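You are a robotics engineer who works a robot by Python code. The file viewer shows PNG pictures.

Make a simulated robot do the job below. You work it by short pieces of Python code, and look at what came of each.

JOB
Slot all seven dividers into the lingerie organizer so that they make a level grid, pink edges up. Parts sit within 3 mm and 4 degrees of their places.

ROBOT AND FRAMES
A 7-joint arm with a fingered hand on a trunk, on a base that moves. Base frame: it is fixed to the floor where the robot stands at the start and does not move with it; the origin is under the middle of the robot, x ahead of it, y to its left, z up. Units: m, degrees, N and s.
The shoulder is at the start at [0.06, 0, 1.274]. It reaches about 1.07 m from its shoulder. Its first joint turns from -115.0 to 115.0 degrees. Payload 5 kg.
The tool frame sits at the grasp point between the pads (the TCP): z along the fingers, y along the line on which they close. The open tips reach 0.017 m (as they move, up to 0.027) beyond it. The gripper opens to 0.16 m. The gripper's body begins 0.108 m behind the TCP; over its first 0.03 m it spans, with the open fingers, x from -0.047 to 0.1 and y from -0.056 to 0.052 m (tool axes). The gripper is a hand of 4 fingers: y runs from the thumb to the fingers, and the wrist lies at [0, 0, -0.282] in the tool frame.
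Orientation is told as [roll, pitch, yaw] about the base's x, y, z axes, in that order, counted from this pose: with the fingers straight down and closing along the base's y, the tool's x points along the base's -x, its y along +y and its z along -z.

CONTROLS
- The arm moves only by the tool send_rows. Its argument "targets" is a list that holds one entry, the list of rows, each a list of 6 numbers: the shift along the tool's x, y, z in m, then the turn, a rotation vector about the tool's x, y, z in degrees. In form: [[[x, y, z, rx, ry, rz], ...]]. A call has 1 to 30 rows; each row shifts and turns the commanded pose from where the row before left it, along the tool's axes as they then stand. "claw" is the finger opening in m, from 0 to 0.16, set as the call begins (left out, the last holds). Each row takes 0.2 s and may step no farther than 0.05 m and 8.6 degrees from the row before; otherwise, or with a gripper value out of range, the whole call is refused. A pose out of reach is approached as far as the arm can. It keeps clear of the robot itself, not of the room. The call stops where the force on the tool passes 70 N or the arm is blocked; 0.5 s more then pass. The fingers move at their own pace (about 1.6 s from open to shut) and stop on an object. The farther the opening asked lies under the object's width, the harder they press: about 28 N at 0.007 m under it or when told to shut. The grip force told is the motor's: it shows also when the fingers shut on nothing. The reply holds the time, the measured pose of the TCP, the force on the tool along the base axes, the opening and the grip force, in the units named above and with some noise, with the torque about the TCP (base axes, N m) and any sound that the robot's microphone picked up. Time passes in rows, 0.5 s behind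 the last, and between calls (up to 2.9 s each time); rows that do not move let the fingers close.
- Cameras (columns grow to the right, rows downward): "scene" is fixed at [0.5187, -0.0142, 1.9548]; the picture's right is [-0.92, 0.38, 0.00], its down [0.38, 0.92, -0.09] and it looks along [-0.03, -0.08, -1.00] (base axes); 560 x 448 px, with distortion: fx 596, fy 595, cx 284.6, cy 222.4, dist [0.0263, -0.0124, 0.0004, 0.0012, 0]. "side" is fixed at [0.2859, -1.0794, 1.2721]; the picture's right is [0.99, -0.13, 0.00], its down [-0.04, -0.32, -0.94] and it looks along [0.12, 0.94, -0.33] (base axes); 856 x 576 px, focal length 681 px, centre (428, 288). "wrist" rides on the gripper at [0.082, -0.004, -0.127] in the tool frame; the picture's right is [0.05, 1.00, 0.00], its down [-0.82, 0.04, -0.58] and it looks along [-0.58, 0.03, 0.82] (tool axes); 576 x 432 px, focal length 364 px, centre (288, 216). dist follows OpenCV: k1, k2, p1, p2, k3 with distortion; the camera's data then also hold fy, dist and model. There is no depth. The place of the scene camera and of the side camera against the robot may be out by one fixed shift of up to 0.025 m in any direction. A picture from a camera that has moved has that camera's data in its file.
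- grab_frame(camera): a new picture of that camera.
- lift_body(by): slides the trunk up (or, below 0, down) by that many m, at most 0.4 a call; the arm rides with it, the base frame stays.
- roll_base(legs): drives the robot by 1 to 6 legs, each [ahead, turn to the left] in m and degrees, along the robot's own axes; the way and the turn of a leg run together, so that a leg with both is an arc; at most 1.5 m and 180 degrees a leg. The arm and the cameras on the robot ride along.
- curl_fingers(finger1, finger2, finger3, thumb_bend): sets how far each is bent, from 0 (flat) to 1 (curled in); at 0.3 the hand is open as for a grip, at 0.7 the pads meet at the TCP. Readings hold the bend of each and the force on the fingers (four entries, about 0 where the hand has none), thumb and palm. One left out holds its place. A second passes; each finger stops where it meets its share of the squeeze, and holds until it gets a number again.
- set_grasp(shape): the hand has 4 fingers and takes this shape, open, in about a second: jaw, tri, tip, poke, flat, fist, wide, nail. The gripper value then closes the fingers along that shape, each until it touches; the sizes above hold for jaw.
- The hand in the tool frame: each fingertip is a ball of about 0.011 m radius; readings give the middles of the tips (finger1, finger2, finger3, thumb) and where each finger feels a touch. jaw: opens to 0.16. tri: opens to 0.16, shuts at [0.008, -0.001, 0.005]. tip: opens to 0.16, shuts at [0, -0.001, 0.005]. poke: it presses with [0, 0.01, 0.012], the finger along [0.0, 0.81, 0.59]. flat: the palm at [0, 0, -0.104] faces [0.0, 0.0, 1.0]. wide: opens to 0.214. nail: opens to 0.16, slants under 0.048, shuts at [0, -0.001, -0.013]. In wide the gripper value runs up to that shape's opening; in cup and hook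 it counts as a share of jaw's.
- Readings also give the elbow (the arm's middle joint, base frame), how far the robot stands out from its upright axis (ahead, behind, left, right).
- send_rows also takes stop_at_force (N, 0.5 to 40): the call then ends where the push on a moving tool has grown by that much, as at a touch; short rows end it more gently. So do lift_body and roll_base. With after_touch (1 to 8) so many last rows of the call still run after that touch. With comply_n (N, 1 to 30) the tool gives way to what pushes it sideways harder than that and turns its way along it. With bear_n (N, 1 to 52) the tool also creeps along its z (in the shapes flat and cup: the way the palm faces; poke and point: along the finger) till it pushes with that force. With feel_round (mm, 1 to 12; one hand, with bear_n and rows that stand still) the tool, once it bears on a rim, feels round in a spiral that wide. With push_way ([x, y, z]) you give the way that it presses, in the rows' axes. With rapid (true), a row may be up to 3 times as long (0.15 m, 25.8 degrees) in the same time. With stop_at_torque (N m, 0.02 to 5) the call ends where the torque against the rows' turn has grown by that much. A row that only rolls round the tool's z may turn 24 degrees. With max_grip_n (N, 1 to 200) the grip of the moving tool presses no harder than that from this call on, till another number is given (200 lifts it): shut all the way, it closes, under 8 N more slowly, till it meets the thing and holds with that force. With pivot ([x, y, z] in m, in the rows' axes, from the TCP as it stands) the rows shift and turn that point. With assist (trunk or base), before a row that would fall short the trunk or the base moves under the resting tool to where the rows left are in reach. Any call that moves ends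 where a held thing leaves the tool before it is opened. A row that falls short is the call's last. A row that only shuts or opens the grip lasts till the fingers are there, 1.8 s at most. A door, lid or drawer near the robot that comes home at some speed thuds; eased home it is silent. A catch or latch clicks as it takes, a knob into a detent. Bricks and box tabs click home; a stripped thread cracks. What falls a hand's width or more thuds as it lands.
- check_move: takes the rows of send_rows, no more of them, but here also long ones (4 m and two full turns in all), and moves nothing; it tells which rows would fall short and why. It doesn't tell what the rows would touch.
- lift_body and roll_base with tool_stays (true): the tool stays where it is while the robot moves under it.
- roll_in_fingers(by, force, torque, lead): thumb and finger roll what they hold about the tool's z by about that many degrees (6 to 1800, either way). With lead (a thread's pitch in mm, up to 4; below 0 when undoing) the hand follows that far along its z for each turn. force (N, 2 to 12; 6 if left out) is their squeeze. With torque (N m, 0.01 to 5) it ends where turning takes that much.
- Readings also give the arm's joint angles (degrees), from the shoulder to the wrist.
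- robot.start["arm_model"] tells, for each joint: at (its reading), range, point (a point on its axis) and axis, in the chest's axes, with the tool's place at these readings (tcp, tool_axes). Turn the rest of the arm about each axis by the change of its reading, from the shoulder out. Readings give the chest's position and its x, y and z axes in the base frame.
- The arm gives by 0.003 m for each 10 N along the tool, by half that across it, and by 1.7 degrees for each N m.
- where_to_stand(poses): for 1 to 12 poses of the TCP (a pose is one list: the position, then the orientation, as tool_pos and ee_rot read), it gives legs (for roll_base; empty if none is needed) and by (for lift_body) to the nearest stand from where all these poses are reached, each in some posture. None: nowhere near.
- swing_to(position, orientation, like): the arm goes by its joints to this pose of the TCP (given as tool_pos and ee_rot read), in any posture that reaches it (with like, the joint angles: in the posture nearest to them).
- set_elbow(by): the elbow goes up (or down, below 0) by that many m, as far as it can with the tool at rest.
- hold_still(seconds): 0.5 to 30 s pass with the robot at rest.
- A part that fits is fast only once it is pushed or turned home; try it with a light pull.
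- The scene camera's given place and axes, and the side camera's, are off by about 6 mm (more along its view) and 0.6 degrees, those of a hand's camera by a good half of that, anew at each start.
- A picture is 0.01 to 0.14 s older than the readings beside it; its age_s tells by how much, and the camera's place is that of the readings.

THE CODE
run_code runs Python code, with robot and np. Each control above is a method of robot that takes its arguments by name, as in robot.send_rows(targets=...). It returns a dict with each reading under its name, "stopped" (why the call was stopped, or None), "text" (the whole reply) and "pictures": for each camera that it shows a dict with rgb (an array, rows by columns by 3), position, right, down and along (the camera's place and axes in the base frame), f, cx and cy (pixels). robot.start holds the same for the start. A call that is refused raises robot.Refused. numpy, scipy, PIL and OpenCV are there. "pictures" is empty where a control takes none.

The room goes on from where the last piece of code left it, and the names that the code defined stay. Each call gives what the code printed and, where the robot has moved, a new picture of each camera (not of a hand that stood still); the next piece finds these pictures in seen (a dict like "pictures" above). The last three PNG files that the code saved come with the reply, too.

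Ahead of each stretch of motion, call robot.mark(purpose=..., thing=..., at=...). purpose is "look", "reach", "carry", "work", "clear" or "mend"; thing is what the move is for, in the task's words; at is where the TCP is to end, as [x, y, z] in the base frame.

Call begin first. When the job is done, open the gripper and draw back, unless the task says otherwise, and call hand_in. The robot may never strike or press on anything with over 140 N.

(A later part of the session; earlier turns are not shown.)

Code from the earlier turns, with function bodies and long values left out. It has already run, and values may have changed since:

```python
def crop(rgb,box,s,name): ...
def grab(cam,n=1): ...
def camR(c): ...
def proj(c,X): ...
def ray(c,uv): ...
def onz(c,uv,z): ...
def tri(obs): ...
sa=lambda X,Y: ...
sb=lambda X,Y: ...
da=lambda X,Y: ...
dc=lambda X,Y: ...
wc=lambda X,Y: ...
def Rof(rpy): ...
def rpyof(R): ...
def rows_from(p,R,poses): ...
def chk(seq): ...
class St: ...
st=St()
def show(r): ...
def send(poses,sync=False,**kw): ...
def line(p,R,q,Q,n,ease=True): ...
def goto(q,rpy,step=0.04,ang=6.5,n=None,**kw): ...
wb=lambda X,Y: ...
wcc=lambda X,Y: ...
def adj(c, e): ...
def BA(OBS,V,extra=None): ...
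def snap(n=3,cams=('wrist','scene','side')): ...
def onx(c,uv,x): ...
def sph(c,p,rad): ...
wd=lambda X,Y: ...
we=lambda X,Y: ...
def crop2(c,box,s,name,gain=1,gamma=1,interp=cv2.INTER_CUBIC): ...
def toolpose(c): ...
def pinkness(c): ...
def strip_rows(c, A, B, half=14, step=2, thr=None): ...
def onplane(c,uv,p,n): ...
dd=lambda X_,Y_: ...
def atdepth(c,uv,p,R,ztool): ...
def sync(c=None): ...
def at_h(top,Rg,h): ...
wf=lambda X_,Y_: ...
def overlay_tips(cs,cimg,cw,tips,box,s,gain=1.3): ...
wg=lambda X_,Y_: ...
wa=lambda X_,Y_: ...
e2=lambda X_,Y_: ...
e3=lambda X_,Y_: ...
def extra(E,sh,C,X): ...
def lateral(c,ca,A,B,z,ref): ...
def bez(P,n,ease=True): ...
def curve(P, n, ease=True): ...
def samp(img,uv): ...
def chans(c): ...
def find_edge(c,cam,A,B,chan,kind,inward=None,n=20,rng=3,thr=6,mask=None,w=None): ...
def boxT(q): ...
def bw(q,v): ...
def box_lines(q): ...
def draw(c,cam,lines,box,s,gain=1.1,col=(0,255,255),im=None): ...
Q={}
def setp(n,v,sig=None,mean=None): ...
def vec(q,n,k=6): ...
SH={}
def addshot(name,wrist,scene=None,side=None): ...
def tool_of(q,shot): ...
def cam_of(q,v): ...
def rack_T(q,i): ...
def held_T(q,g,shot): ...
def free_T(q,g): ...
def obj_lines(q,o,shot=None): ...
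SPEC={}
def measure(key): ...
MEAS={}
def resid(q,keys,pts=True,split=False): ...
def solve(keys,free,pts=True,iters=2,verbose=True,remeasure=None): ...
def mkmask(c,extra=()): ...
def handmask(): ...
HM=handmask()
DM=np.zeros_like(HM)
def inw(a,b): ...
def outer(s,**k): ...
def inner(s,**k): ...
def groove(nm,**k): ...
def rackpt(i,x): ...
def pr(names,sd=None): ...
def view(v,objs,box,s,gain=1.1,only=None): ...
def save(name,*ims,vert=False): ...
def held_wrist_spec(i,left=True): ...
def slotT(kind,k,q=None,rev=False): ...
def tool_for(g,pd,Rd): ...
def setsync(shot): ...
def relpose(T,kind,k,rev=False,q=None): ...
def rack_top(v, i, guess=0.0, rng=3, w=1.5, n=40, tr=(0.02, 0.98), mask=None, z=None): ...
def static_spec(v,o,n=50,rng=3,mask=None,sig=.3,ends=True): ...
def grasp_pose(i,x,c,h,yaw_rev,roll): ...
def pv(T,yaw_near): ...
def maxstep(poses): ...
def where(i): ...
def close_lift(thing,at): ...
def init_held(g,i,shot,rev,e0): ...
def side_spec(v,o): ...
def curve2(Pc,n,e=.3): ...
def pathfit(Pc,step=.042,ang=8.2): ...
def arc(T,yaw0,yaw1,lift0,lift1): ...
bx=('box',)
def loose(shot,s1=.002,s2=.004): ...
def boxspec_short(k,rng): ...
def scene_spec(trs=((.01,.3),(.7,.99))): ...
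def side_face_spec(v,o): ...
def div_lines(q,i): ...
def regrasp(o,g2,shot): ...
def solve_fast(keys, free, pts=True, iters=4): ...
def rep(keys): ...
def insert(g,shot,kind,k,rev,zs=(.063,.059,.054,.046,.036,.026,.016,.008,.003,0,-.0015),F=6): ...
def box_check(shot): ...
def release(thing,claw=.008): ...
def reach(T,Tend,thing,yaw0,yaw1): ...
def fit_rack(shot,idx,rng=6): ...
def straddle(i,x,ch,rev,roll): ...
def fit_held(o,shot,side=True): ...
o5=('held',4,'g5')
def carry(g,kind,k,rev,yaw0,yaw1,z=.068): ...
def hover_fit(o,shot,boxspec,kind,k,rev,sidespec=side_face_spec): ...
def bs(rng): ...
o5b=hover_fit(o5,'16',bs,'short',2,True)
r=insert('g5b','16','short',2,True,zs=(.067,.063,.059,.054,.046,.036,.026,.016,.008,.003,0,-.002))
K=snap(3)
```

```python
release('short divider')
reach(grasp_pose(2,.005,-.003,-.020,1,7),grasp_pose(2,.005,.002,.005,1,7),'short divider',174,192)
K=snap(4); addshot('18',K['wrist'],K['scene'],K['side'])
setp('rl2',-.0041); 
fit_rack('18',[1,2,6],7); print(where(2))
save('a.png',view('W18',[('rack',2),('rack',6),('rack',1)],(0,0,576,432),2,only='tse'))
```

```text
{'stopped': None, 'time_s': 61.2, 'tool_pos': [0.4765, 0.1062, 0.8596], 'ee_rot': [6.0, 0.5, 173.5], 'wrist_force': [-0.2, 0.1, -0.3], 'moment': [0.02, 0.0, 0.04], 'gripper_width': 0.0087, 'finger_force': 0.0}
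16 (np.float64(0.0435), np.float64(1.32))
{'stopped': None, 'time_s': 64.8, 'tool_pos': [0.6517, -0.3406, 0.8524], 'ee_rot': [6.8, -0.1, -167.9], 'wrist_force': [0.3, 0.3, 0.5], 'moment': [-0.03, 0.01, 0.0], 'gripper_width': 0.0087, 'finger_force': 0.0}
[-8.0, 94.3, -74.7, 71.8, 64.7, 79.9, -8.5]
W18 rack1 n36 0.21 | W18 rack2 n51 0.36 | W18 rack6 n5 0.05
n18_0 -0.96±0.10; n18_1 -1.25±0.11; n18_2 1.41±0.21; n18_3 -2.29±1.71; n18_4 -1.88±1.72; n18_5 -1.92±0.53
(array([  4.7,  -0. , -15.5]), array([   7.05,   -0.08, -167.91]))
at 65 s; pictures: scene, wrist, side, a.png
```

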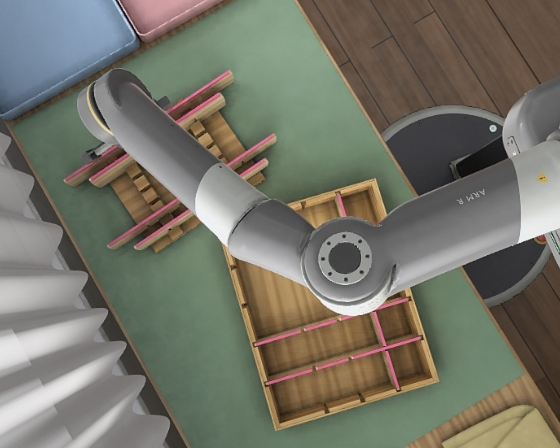

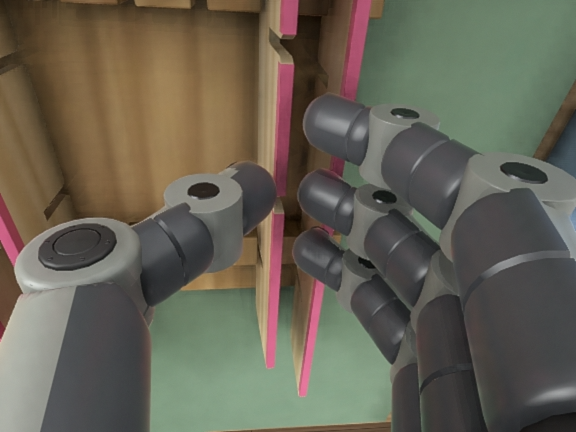

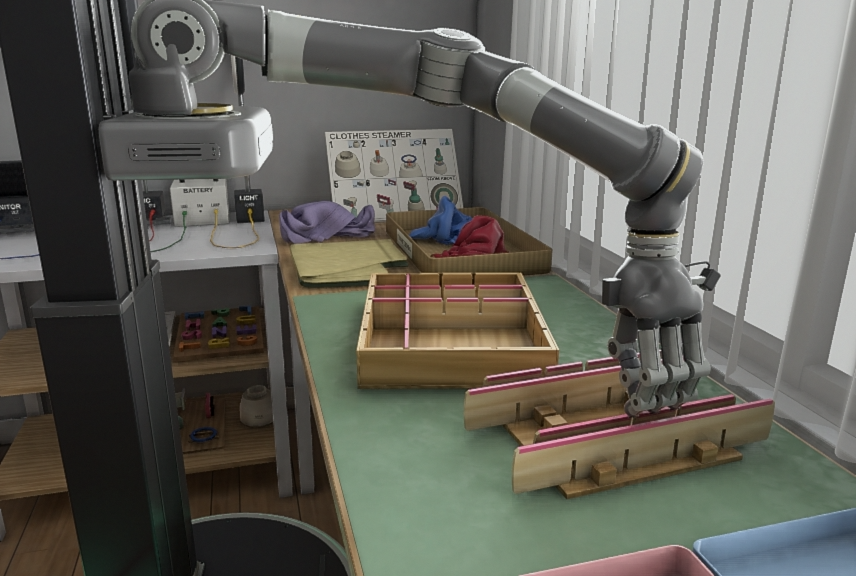

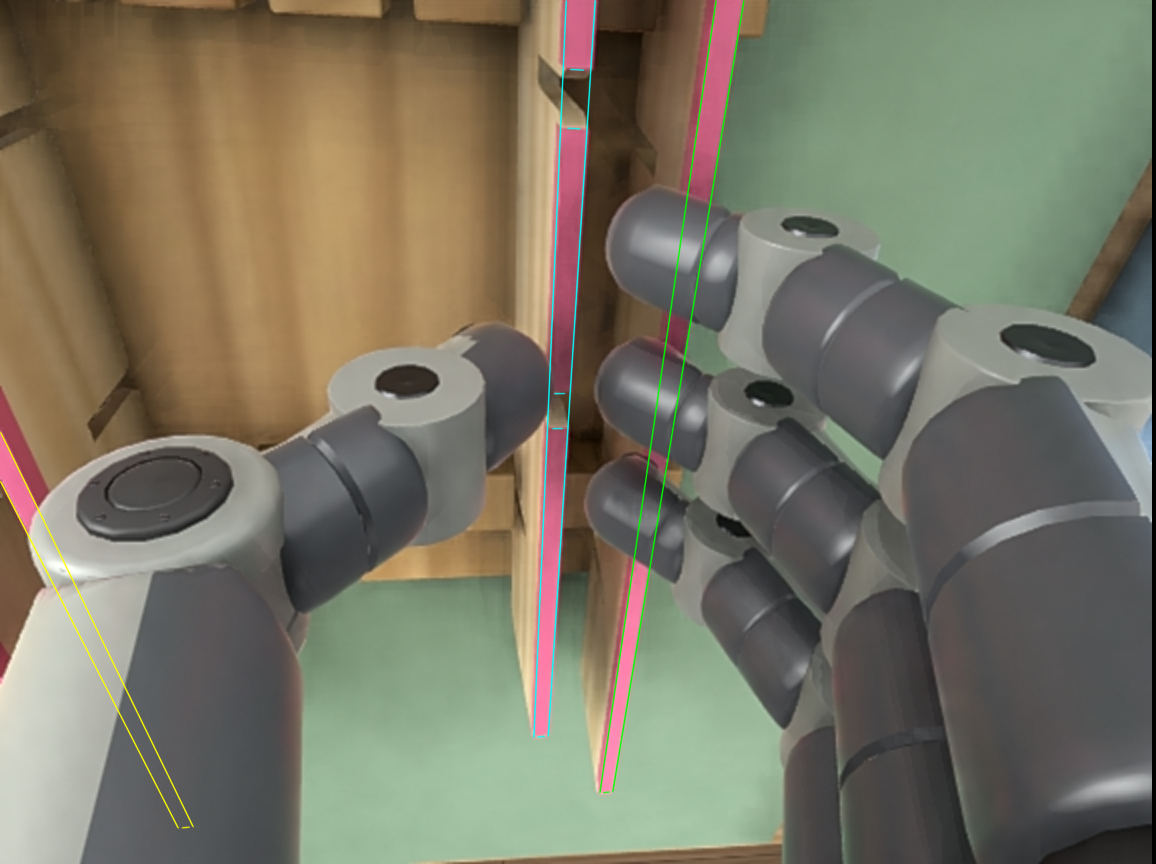

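```python
r,w=straddle(2,.005,[(0.3,-12),(1,-8),(2.2,-5),(3.6,-2.5),(5,0),(6,2.5),(6.6,4.5),(6.6,5.8)],1,7)
if 'stopped in' not in r['text'] and 3<w[0][2]<8.5:
    close_lift('short divider',slotT('short',1)[0])
    K=snap(4); addshot('19',K['wrist'],K['scene'],K['side'])
    init_held('g2',4,'19',0,[.0045,.0004,.001,np.radians(-5.6),0.0,0.002]); o2_=('held',4,'g2')
    fit_held(o2_,'19')
    save('b.png',view('W19',[o2_],(255,0,320,216),3,only='tbse'),view('W19',[o2_],(245,216,310,432),3,only='tbse'),view('D19',[o2_],(510,300,760,440),3.3,only='tb'))
```

```text
{'stopped': None, 'time_s': 66.8, 'tool_pos': [0.6505, -0.3354, 0.8323], 'ee_rot': [6.9, -0.1, -167.8], 'wrist_force': [0.0, 1.0, 0.1], 'moment': [-0.01, -0.01, -0.02], 'gripper_width': 0.0046, 'finger_force': 0.1}
[0.0, 0.1, 0.1, 0.0, 0.1, 0.0] None
(array([5.5, 7.6, 5.8]), array([   6.95,   -0.01, -167.8 ]))
[8.3, 8.7, 7.5, 0.1, 24.2, 0.0] 0.0 [[0.03, 0.0024, 0.0063], [0.0003, 0.0021, 0.0058], [-0.0305, 0.0026, 0.0053], [0.0002, -0.0026, 0.0052]]
{'stopped': None, 'time_s': 70.1, 'tool_pos': [0.6529, -0.3357, 0.9216], 'ee_rot': [6.9, -0.1, -167.9], 'wrist_force': [0.1, -0.3, -0.8], 'moment': [-0.01, -0.02, 0.03], 'gripper_width': 0.0, 'finger_force': 27.7}
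[9.3, 9.2, 8.9, 0.0, 27.4, 0.1]
W19 held4 n113 0.11 | D19 held4 n44 0.08
g2_0 4.98±0.11; g2_1 0.04±0.04; g2_2 0.85±0.24; g2_3 -111.41±1.35; g2_4 3.01±1.77; g2_5 1.23±0.43
at 70 s; pictures: scene, wrist, side, a.png, b.png
```

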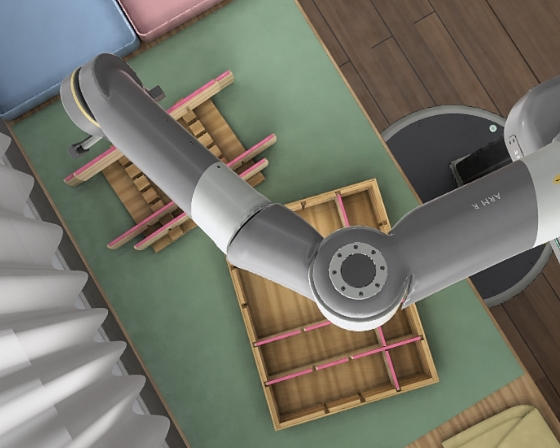

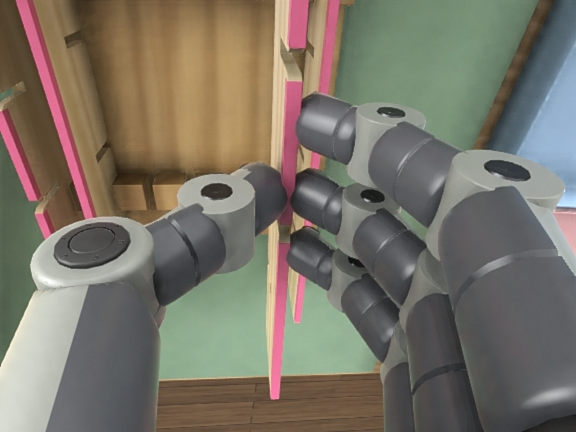

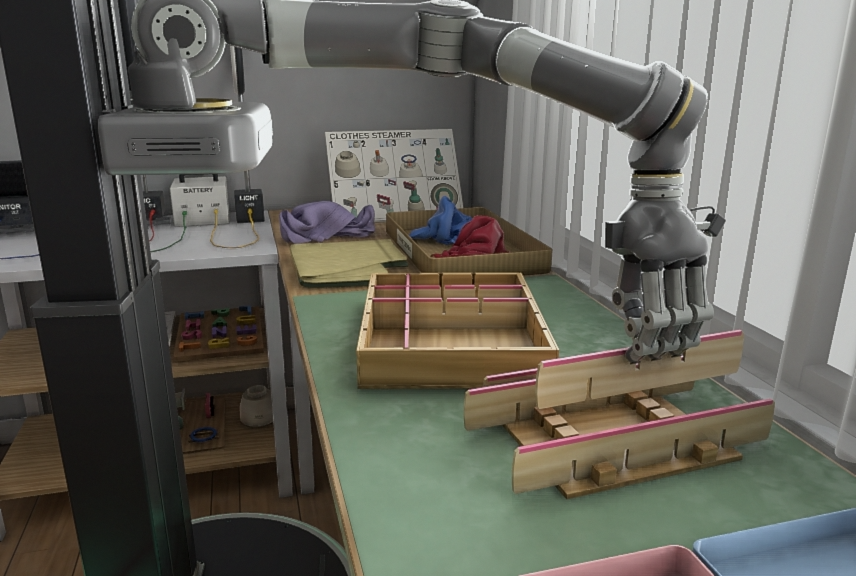

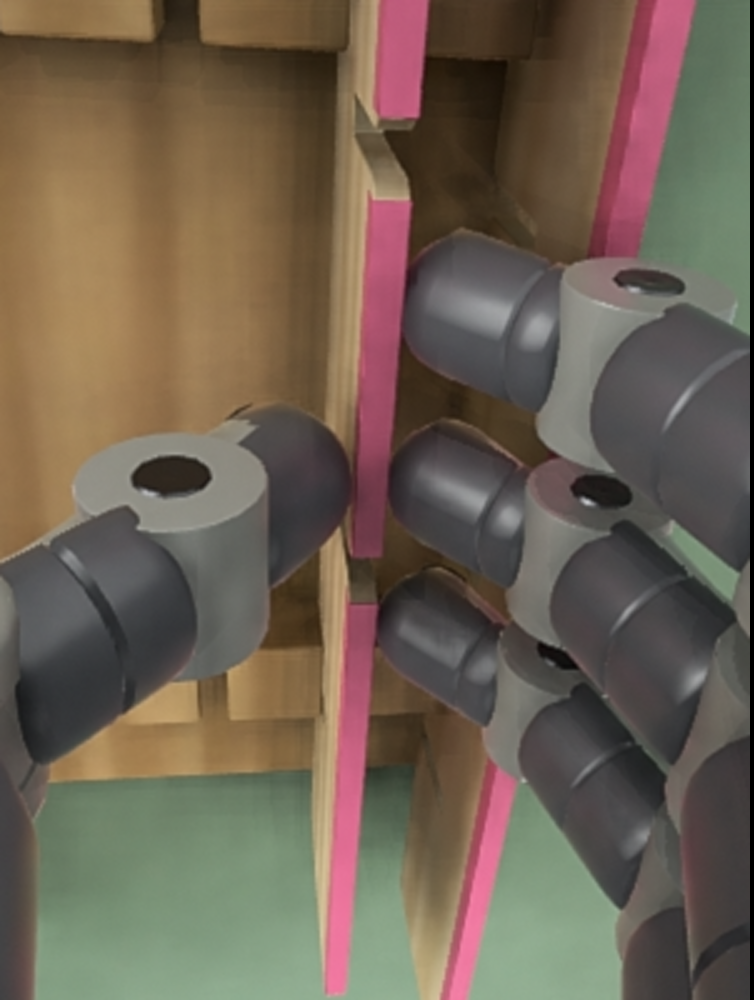

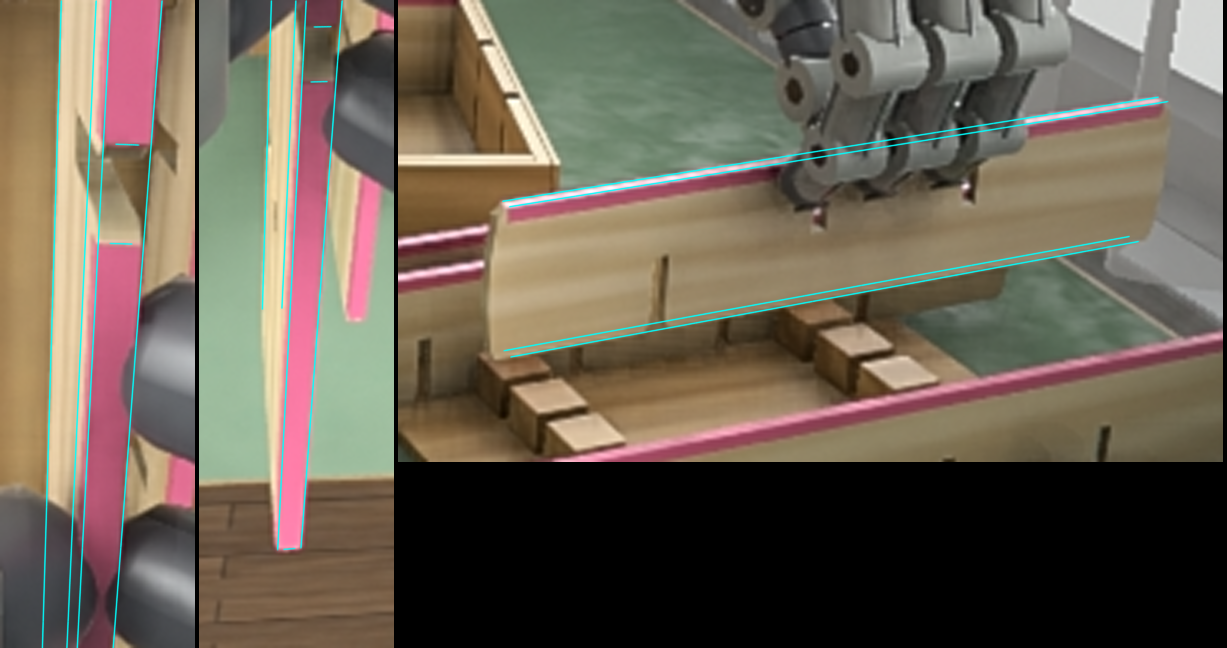

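```python
carry('g2','short',1,True,192,174,z=.069)
K=snap(4); addshot('20',K['wrist'],K['scene'],K['side'])
def bs(rng): return [('ix-','L',1,dict(inward=inw('ox+','ox-'),n=70,rng=rng,thr=5)),outer('x-',n=70,rng=rng),outer('y-',n=70,rng=rng)]+[groove(f'gx{i}-',rng=rng,w=3) for i in (1,2)]
o2b=hover_fit(o2_,'20',bs,'short',1,True)
save('a.png',view('W20',[('box',),o2b],(0,0,576,432),2,only='tbe'))
save('b.png',view('S20',[('box',),o2b],(228,245,423,335),7,only='te'),view('D20',[('box',),o2b],(350,255,545,330),7,only='tbe'),vert=True)
```

```text
14 (np.float64(0.0418), np.float64(1.56))
{'stopped': None, 'time_s': 73.2, 'tool_pos': [0.4725, 0.0334, 0.9016], 'ee_rot': [6.3, -0.3, 173.3], 'wrist_force': [-0.2, 0.0, -0.9], 'moment': [0.04, 0.0, 0.0], 'gripper_width': 0.0, 'finger_force': 28.4}
[-70.4, 88.2, -74.7, 124.5, 67.8, 85.5, 18.3]
W20 box n43 0.10 | W20 held4 n113 0.21 | D20 held4 n50 0.19 | S20 held4 n62 0.27
n20_0 -0.28±0.24; n20_1 -1.05±0.16; n20_2 0.25±0.23; n20_3 -1.65±1.12; n20_4 -0.88±1.53; n20_5 -0.04±0.96; g2b_0 4.99±0.10; g2b_1 0.02±0.04; g2b_2 0.57±0.21; g2b_3 -111.99±1.36; g2b_4 0.95±1.59; g2b_5 2.22±0.42
offset (array([-2.47, -1.21, 71.17]), array([ 0.02, -0.15, -0.33]))
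at 73 s; pictures: scene, wrist, side, a.png, b.png
```

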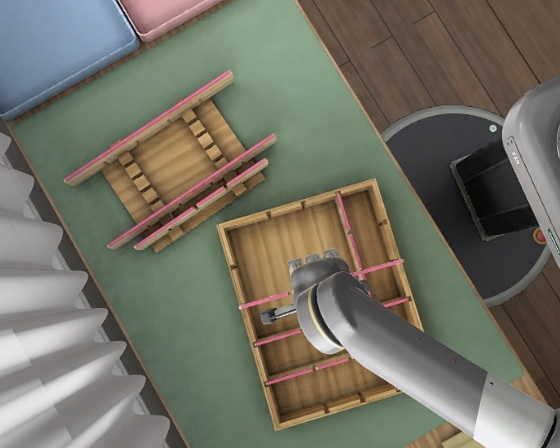

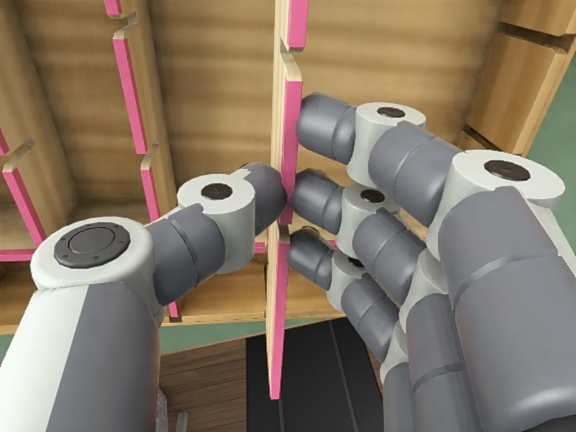

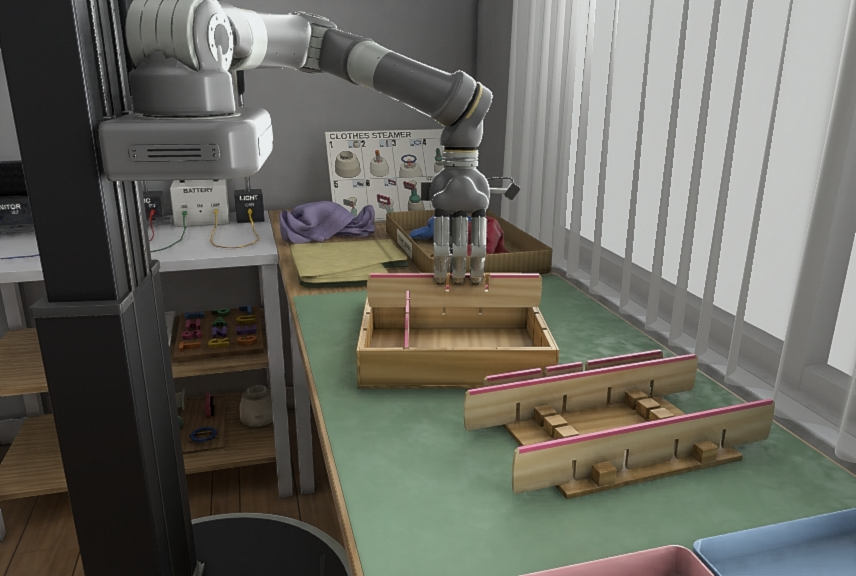

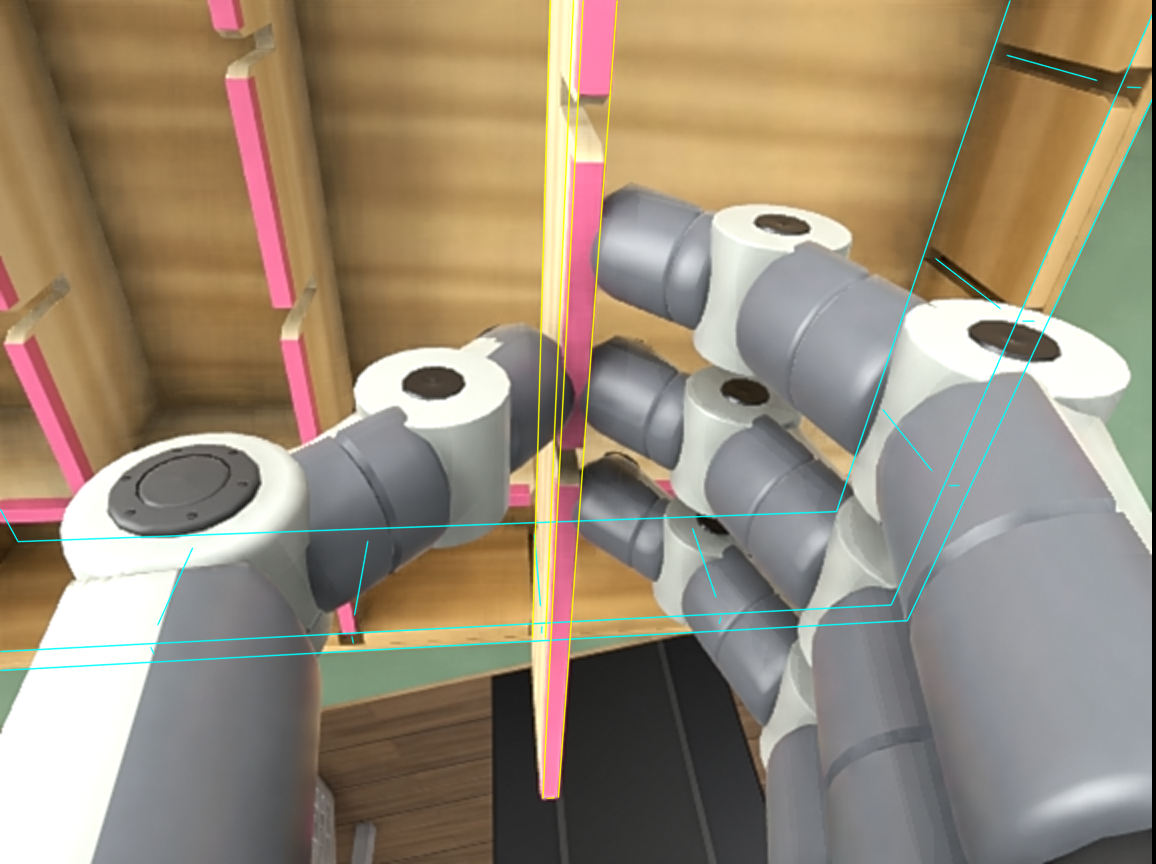

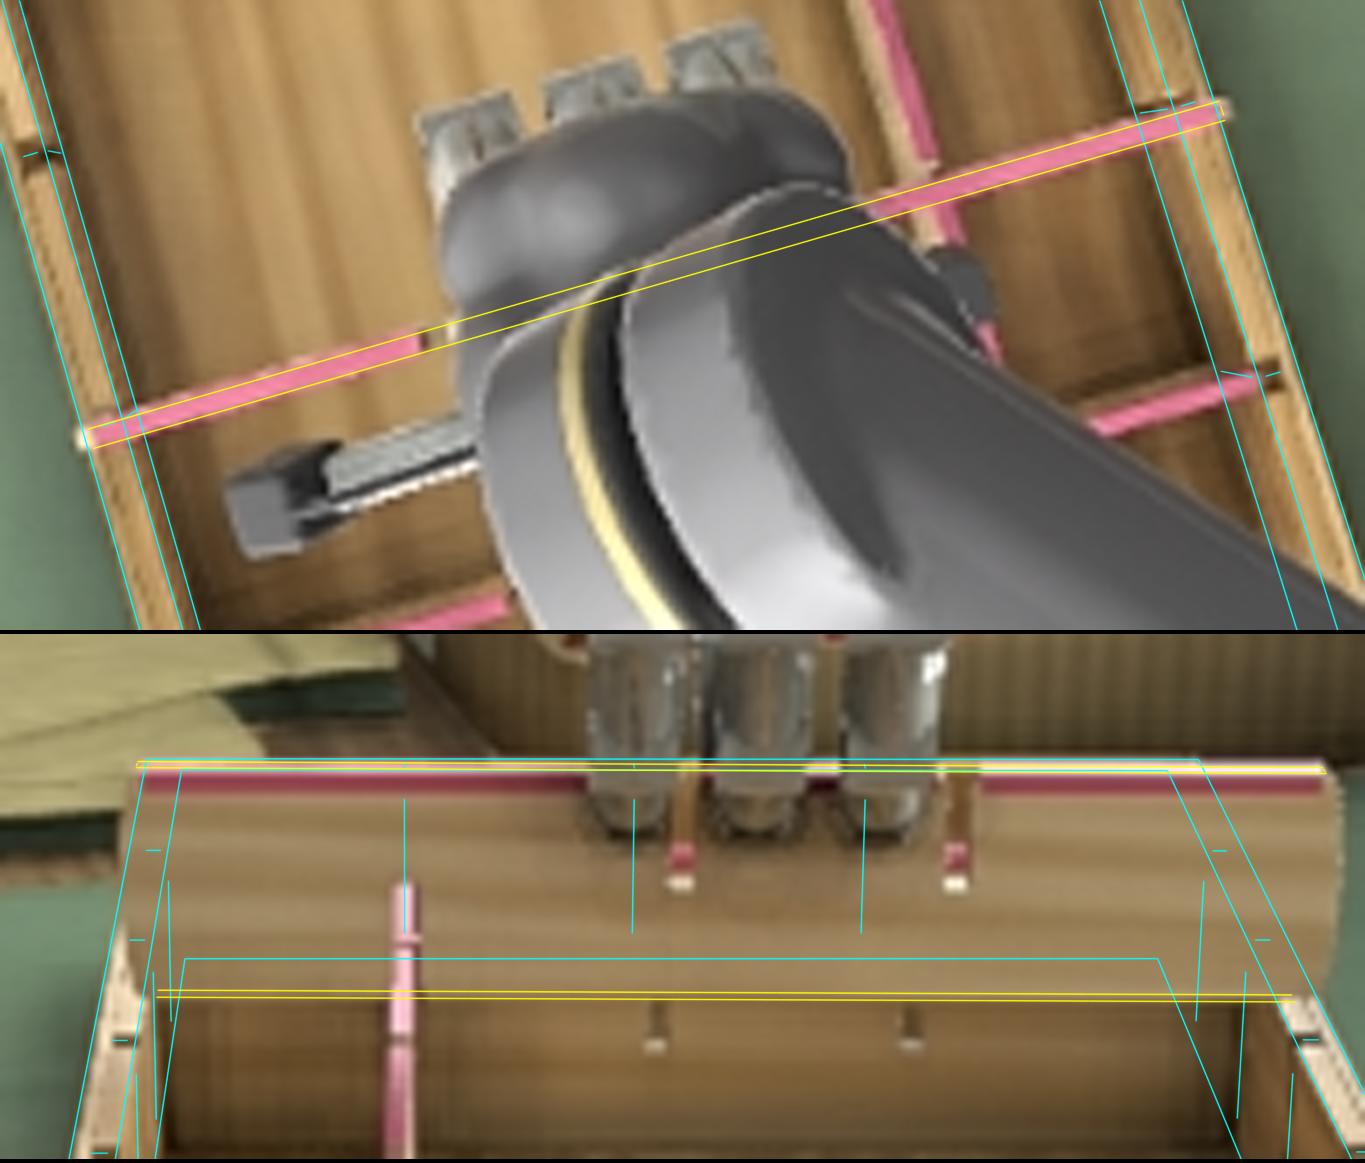

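```python
r=insert('g2b','20','short',1,True,zs=(.067,.063,.059,.054,.046,.036,.026,.016,.008,.003,0,-.002)); print(r['text'][-200:])
K=snap(3); addshot('21',K['wrist'],K['scene'],K['side']); print(relpose(held_T(Q,'g2b','21'),'short',1,True))
save('b.png',view('D21',[],(350,240,570,360),6))
box_check('21')
for i,g in [(1,0),(6,0),(7,0)]: print(i,rack_top('S21',i,g))
```

```text
{'stopped': None, 'time_s': 76.7, 'tool_pos': [0.4689, 0.0327, 0.831], 'ee_rot': [6.3, -0.3, 173.3], 'wrist_force': [-0.1, 0.0, 0.0], 'moment': [-0.03, -0.06, 0.04], 'gripper_width': 0.0, 'finger_force': 28.0}
[9.0, 8.7, 9.0, 0.1, 26.7, 0.1]
103]
robot x, y, heading: [0.0003, 0.0001, -0.2]
stands out: [0.58, 0.302, 0.424, 0.345]
chest position: [0.0002, 0.0002, 1.2784]
chest axes: [[1.0, 0.0, 0.0], [0.0, 1.0, -0.0002], [0.0, 0.0002, 1.0]]
(array([ 0.81, -2.03, -1.06]), array([-0.01, -0.14, -0.24]))
box shift mm 0.26 -0.07 deg 0.028 107
1 (np.float64(0.29), np.float64(-0.03), 40)
6 (np.float64(-0.23), np.float64(-0.01), 40)
7 (np.float64(-0.34), np.float64(-0.02), 39)
at 77 s; pictures: scene, wrist, side, b.png
```

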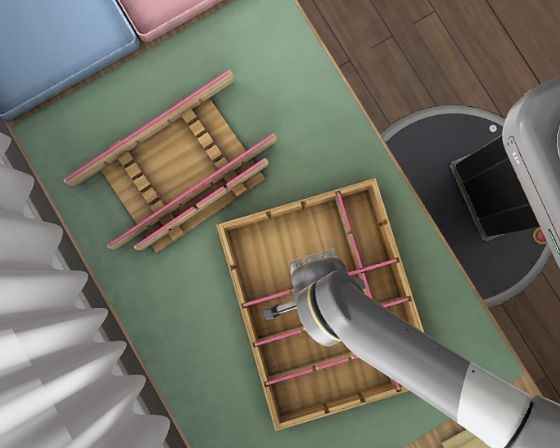

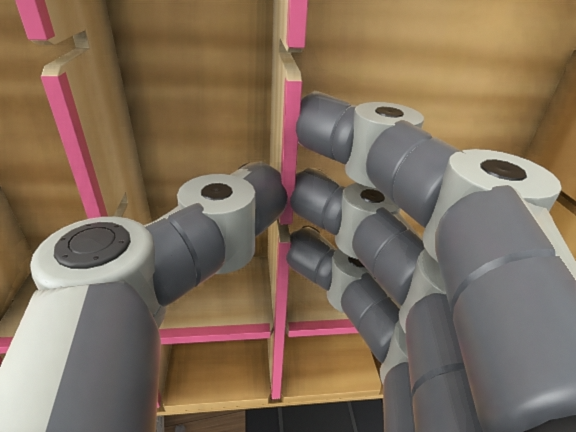

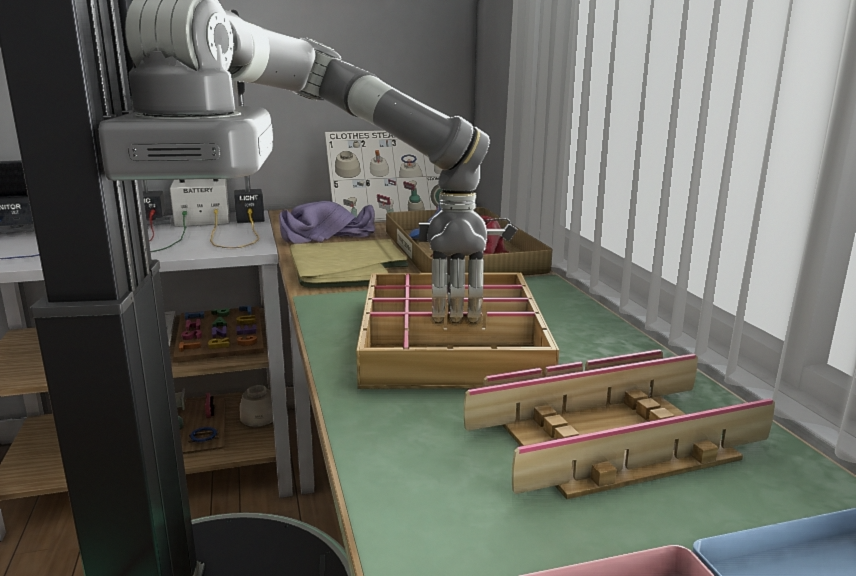

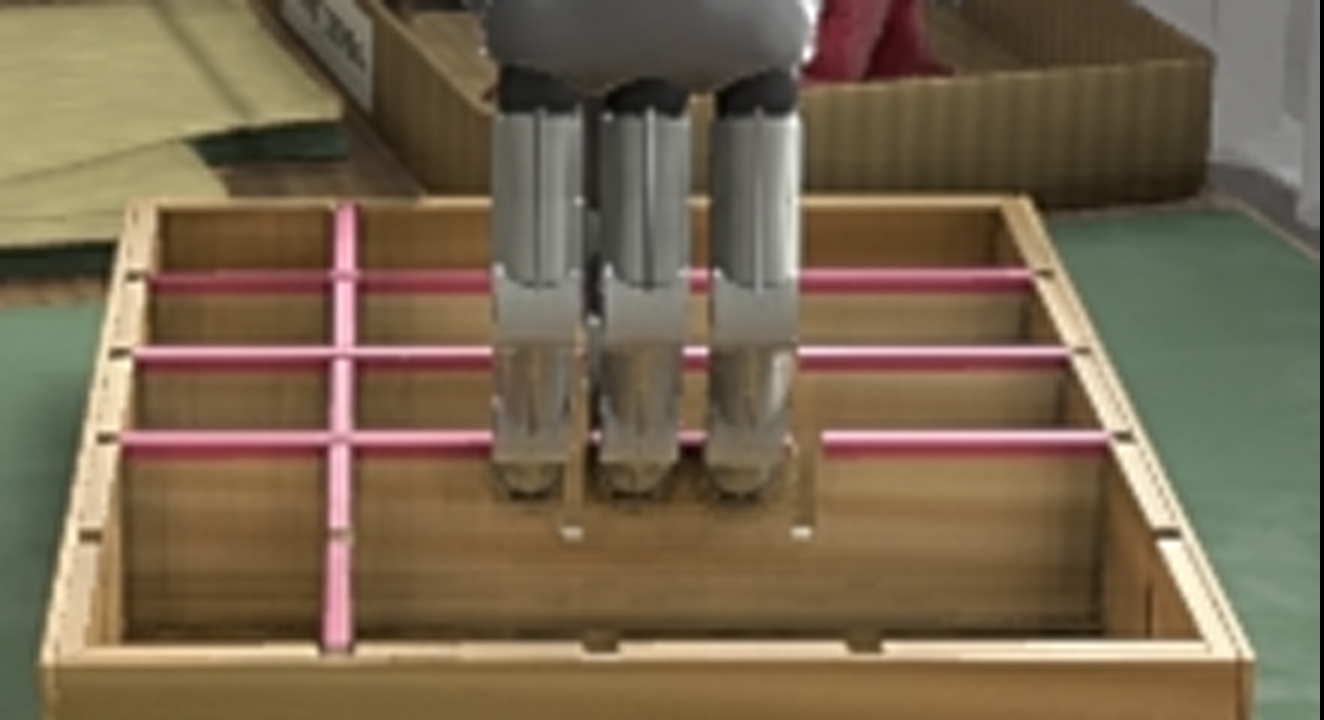

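```python
release('short divider')
reach(grasp_pose(7,-.005,0,-.022,0,3),grasp_pose(7,-.005,.003,.005,0,3),'short divider',174,12)
K=snap(4); addshot('22',K['wrist'],K['scene'],K['side'])
fit_rack('22',[6,7],7); print(where(7))
save('a.png',view('W22',[('rack',7),('rack',6),('rack',1),bx],(0,0,576,432),2,only='tse'))
```

```text
{'stopped': None, 'time_s': 78.8, 'tool_pos': [0.4697, 0.0329, 0.8604], 'ee_rot': [6.2, -0.3, 173.3], 'wrist_force': [0.5, 0.3, 0.3], 'moment': [0.01, 0.0, 0.03], 'gripper_width': 0.0063, 'finger_force': 0.0}
22 (np.float64(0.0169), np.float64(8.15))
{'stopped': None, 'time_s': 83.7, 'tool_pos': [0.6108, -0.1925, 0.8581], 'ee_rot': [3.6, -0.1, 12.0], 'wrist_force': [0.4, 0.8, -0.2], 'moment': [0.0, 0.0, 0.03], 'gripper_width': 0.0063, 'finger_force': 0.2}
[-26.3, 109.1, -90.2, 90.1, 72.1, 114.6, 156.4]
W22 rack6 n47 0.17 | W22 rack7 n48 0.11
n22_0 0.40±0.11; n22_1 0.33±0.09; n22_2 -1.58±0.29; n22_3 2.06±2.85; n22_4 -1.49±1.72; n22_5 0.39±0.41
(array([ -4.5,  -1.1, -20.3]), array([ 3.59, -0.12, 12.14]))
at 84 s; pictures: scene, wrist, side, a.png
```

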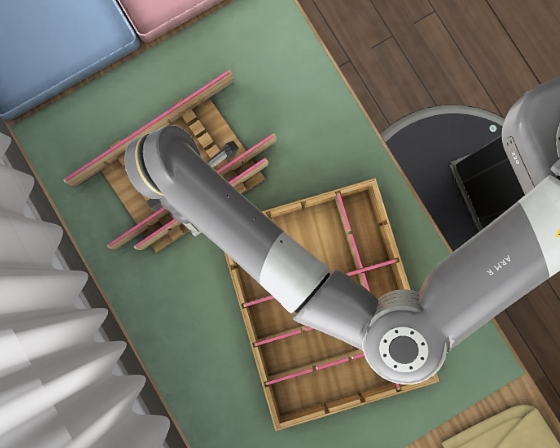

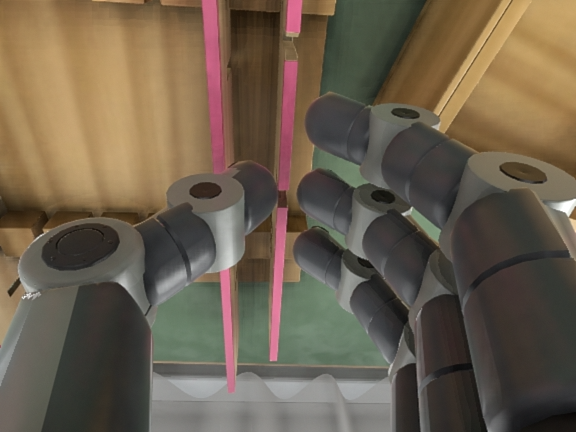

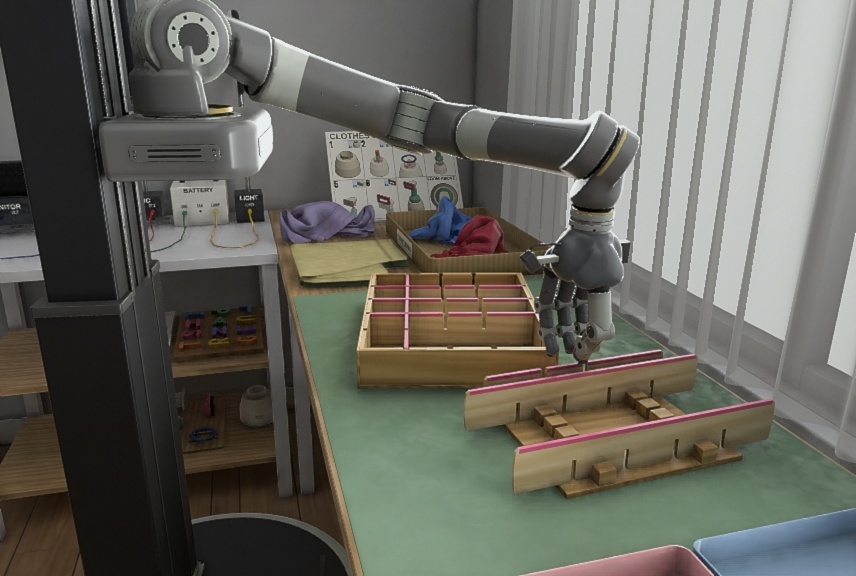

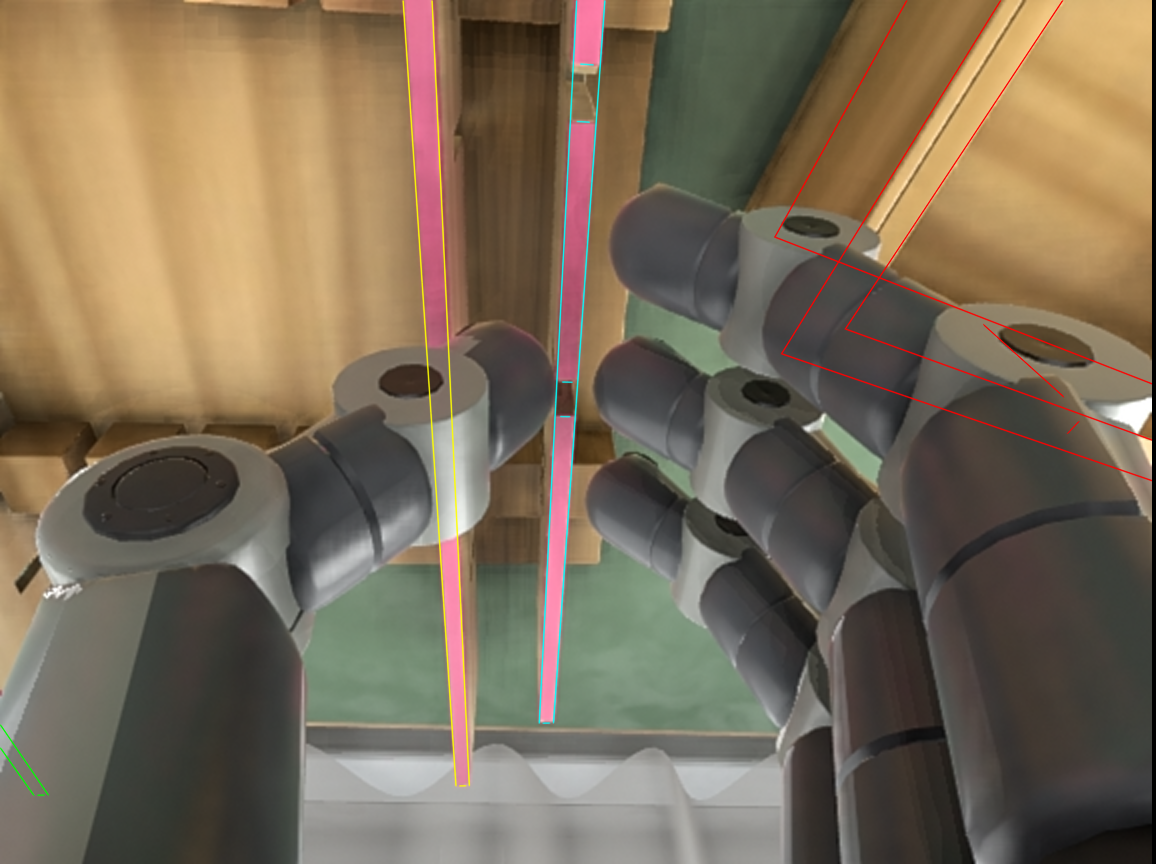

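```python
r,w=straddle(7,-.005,[(0,-14),(0,-8),(.5,-5),(1.3,-2.5),(2.2,0),(2.8,2.5),(3,4.5),(3,5.8)],0,3.4)
if 'stopped in' not in r['text'] and 3<w[0][2]<8.5:
    close_lift('short divider',slotT('short',0)[0])
    K=snap(4); addshot('23',K['wrist'],K['scene'],K['side'])
    init_held('g7',4,'23',0,[.0045,.0002,.001,np.radians(-6),0.0,0.002]); o7=('held',4,'g7')
    fit_held(o7,'23')
    save('b.png',view('W23',[o7],(255,0,320,216),3,only='tbse'),view('W23',[o7],(245,216,310,432),3,only='tbse'),view('D23',[o7],(460,270,710,410),3.3,only='tb'))
```

```text
{'stopped': None, 'time_s': 85.7, 'tool_pos': [0.6089, -0.1888, 0.8308], 'ee_rot': [3.0, 0.2, 11.6], 'wrist_force': [0.2, -0.3, -0.3], 'moment': [0.02, -0.01, 0.01], 'gripper_width': 0.0046, 'finger_force': 0.1}
[0.0, 0.0, 0.0, 0.1, 0.2, 0.0] None
(array([-5.2,  3.4,  6.5]), array([ 3.07,  0.31, 11.79]))
[8.9, 8.1, 8.3, 0.0, 25.4, 0.1] 0.0 [[0.0299, 0.001, 0.0067], [0.0001, 0.0016, 0.005], [-0.0299, 0.0019, 0.005], [-0.0003, -0.0033, 0.005]]
{'stopped': None, 'time_s': 89.0, 'tool_pos': [0.6099, -0.1883, 0.9204], 'ee_rot': [3.0, 0.1, 11.6], 'wrist_force': [0.6, -0.6, -0.5], 'moment': [-0.03, 0.0, -0.01], 'gripper_width': 0.0, 'finger_force': 27.9}
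[9.1, 8.3, 8.6, 0.1, 25.9, 0.1]
W23 held4 n111 0.11 | D23 held4 n49 0.05
g7_0 5.15±0.11; g7_1 -0.33±0.04; g7_2 0.62±0.25; g7_3 -118.54±1.39; g7_4 -6.87±1.82; g7_5 7.61±0.44
at 89 s; pictures: scene, wrist, side, a.png, b.png
```

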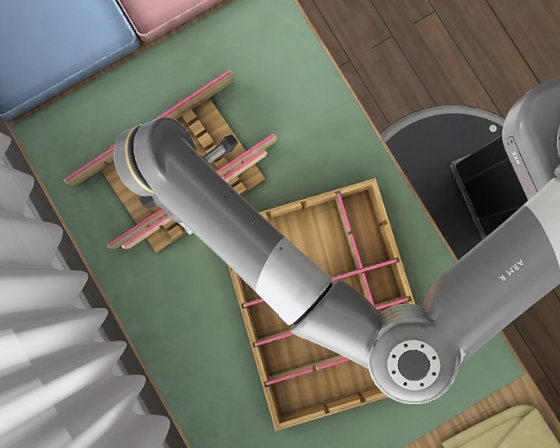

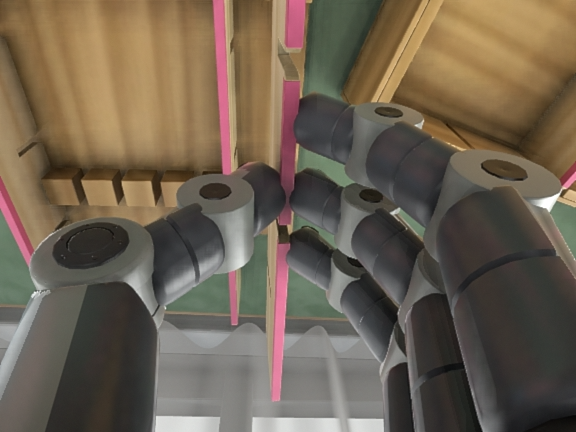

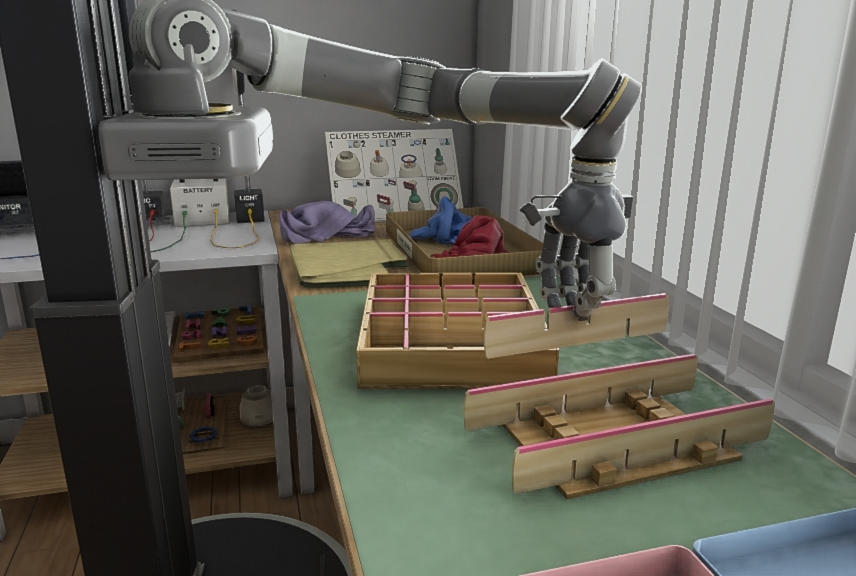

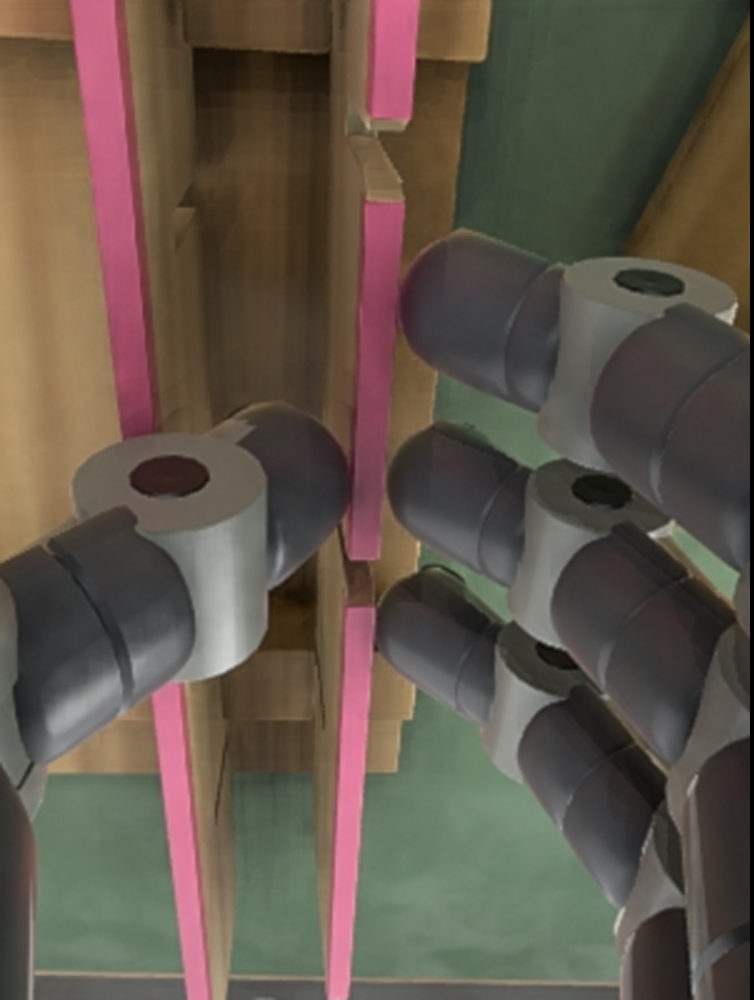

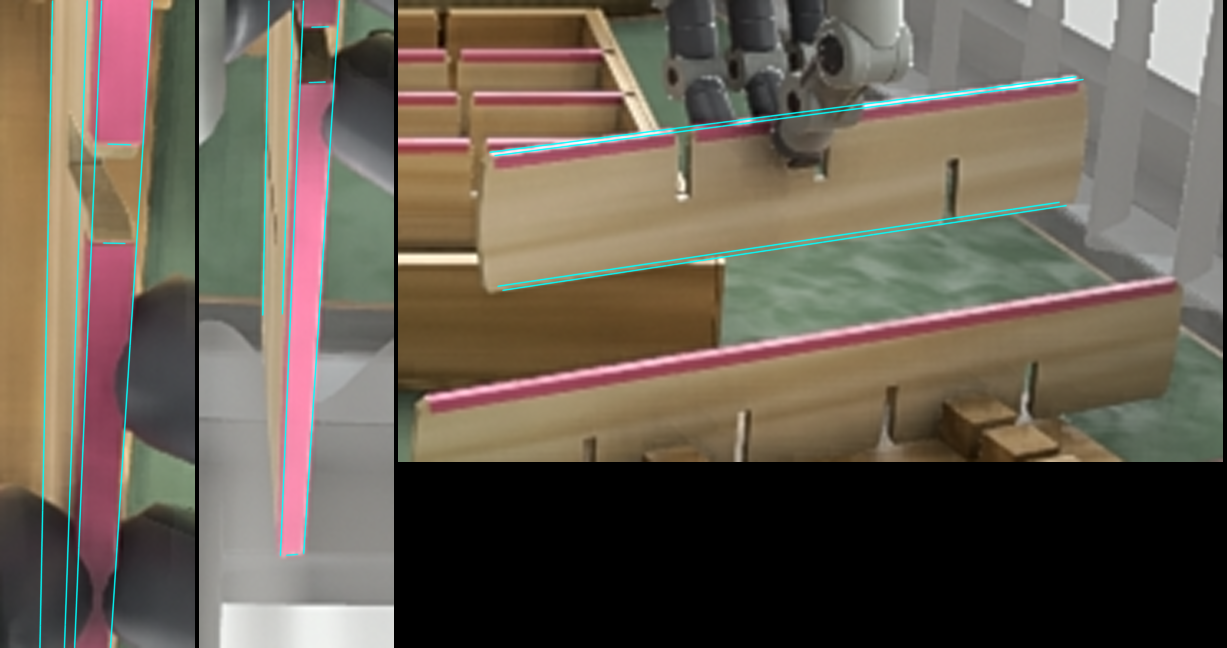

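```python
carry('g7','short',0,True,12,174,z=.069)
K=snap(4); addshot('24',K['wrist'],K['scene'],K['side'])
o7b=hover_fit(o7,'24',bs,'short',0,True)
save('a.png',view('W24',[('box',),o7b],(0,0,576,432),2,only='tbe'))
save('b.png',view('S24',[('box',),o7b],(215,205,410,295),7,only='te'),view('D24',[('box',),o7b],(355,270,555,350),6.8,only='tbe'),vert=True)
```

```text
22 (np.float64(0.0127), np.float64(8.15))
{'stopped': None, 'time_s': 93.8, 'tool_pos': [0.4608, -0.0406, 0.9016], 'ee_rot': [6.6, 0.1, 173.3], 'wrist_force': [-0.2, 0.0, -0.4], 'moment': [-0.03, 0.0, 0.0], 'gripper_width': 0.0, 'finger_force': 28.1}
[-59.8, 81.8, -70.6, 127.5, 70.7, 75.2, 9.8]
W24 box n37 0.12 | W24 held4 n113 0.24 | D24 held4 n49 0.12 | S24 held4 n58 0.24
n24_0 -0.43±0.33; n24_1 -2.19±0.15; n24_2 -1.16±0.25; n24_3 -2.22±1.50; n24_4 -2.79±1.57; n24_5 -1.40±1.26; g7b_0 5.17±0.10; g7b_1 -0.38±0.04; g7b_2 0.64±0.22; g7b_3 -118.23±1.38; g7b_4 -7.20±1.62; g7b_5 8.32±0.43
offset (array([ 1.35,  0.28, 70.17]), array([ 0.02, -0.13, -0.08]))
at 94 s; pictures: scene, wrist, side, a.png, b.png
```

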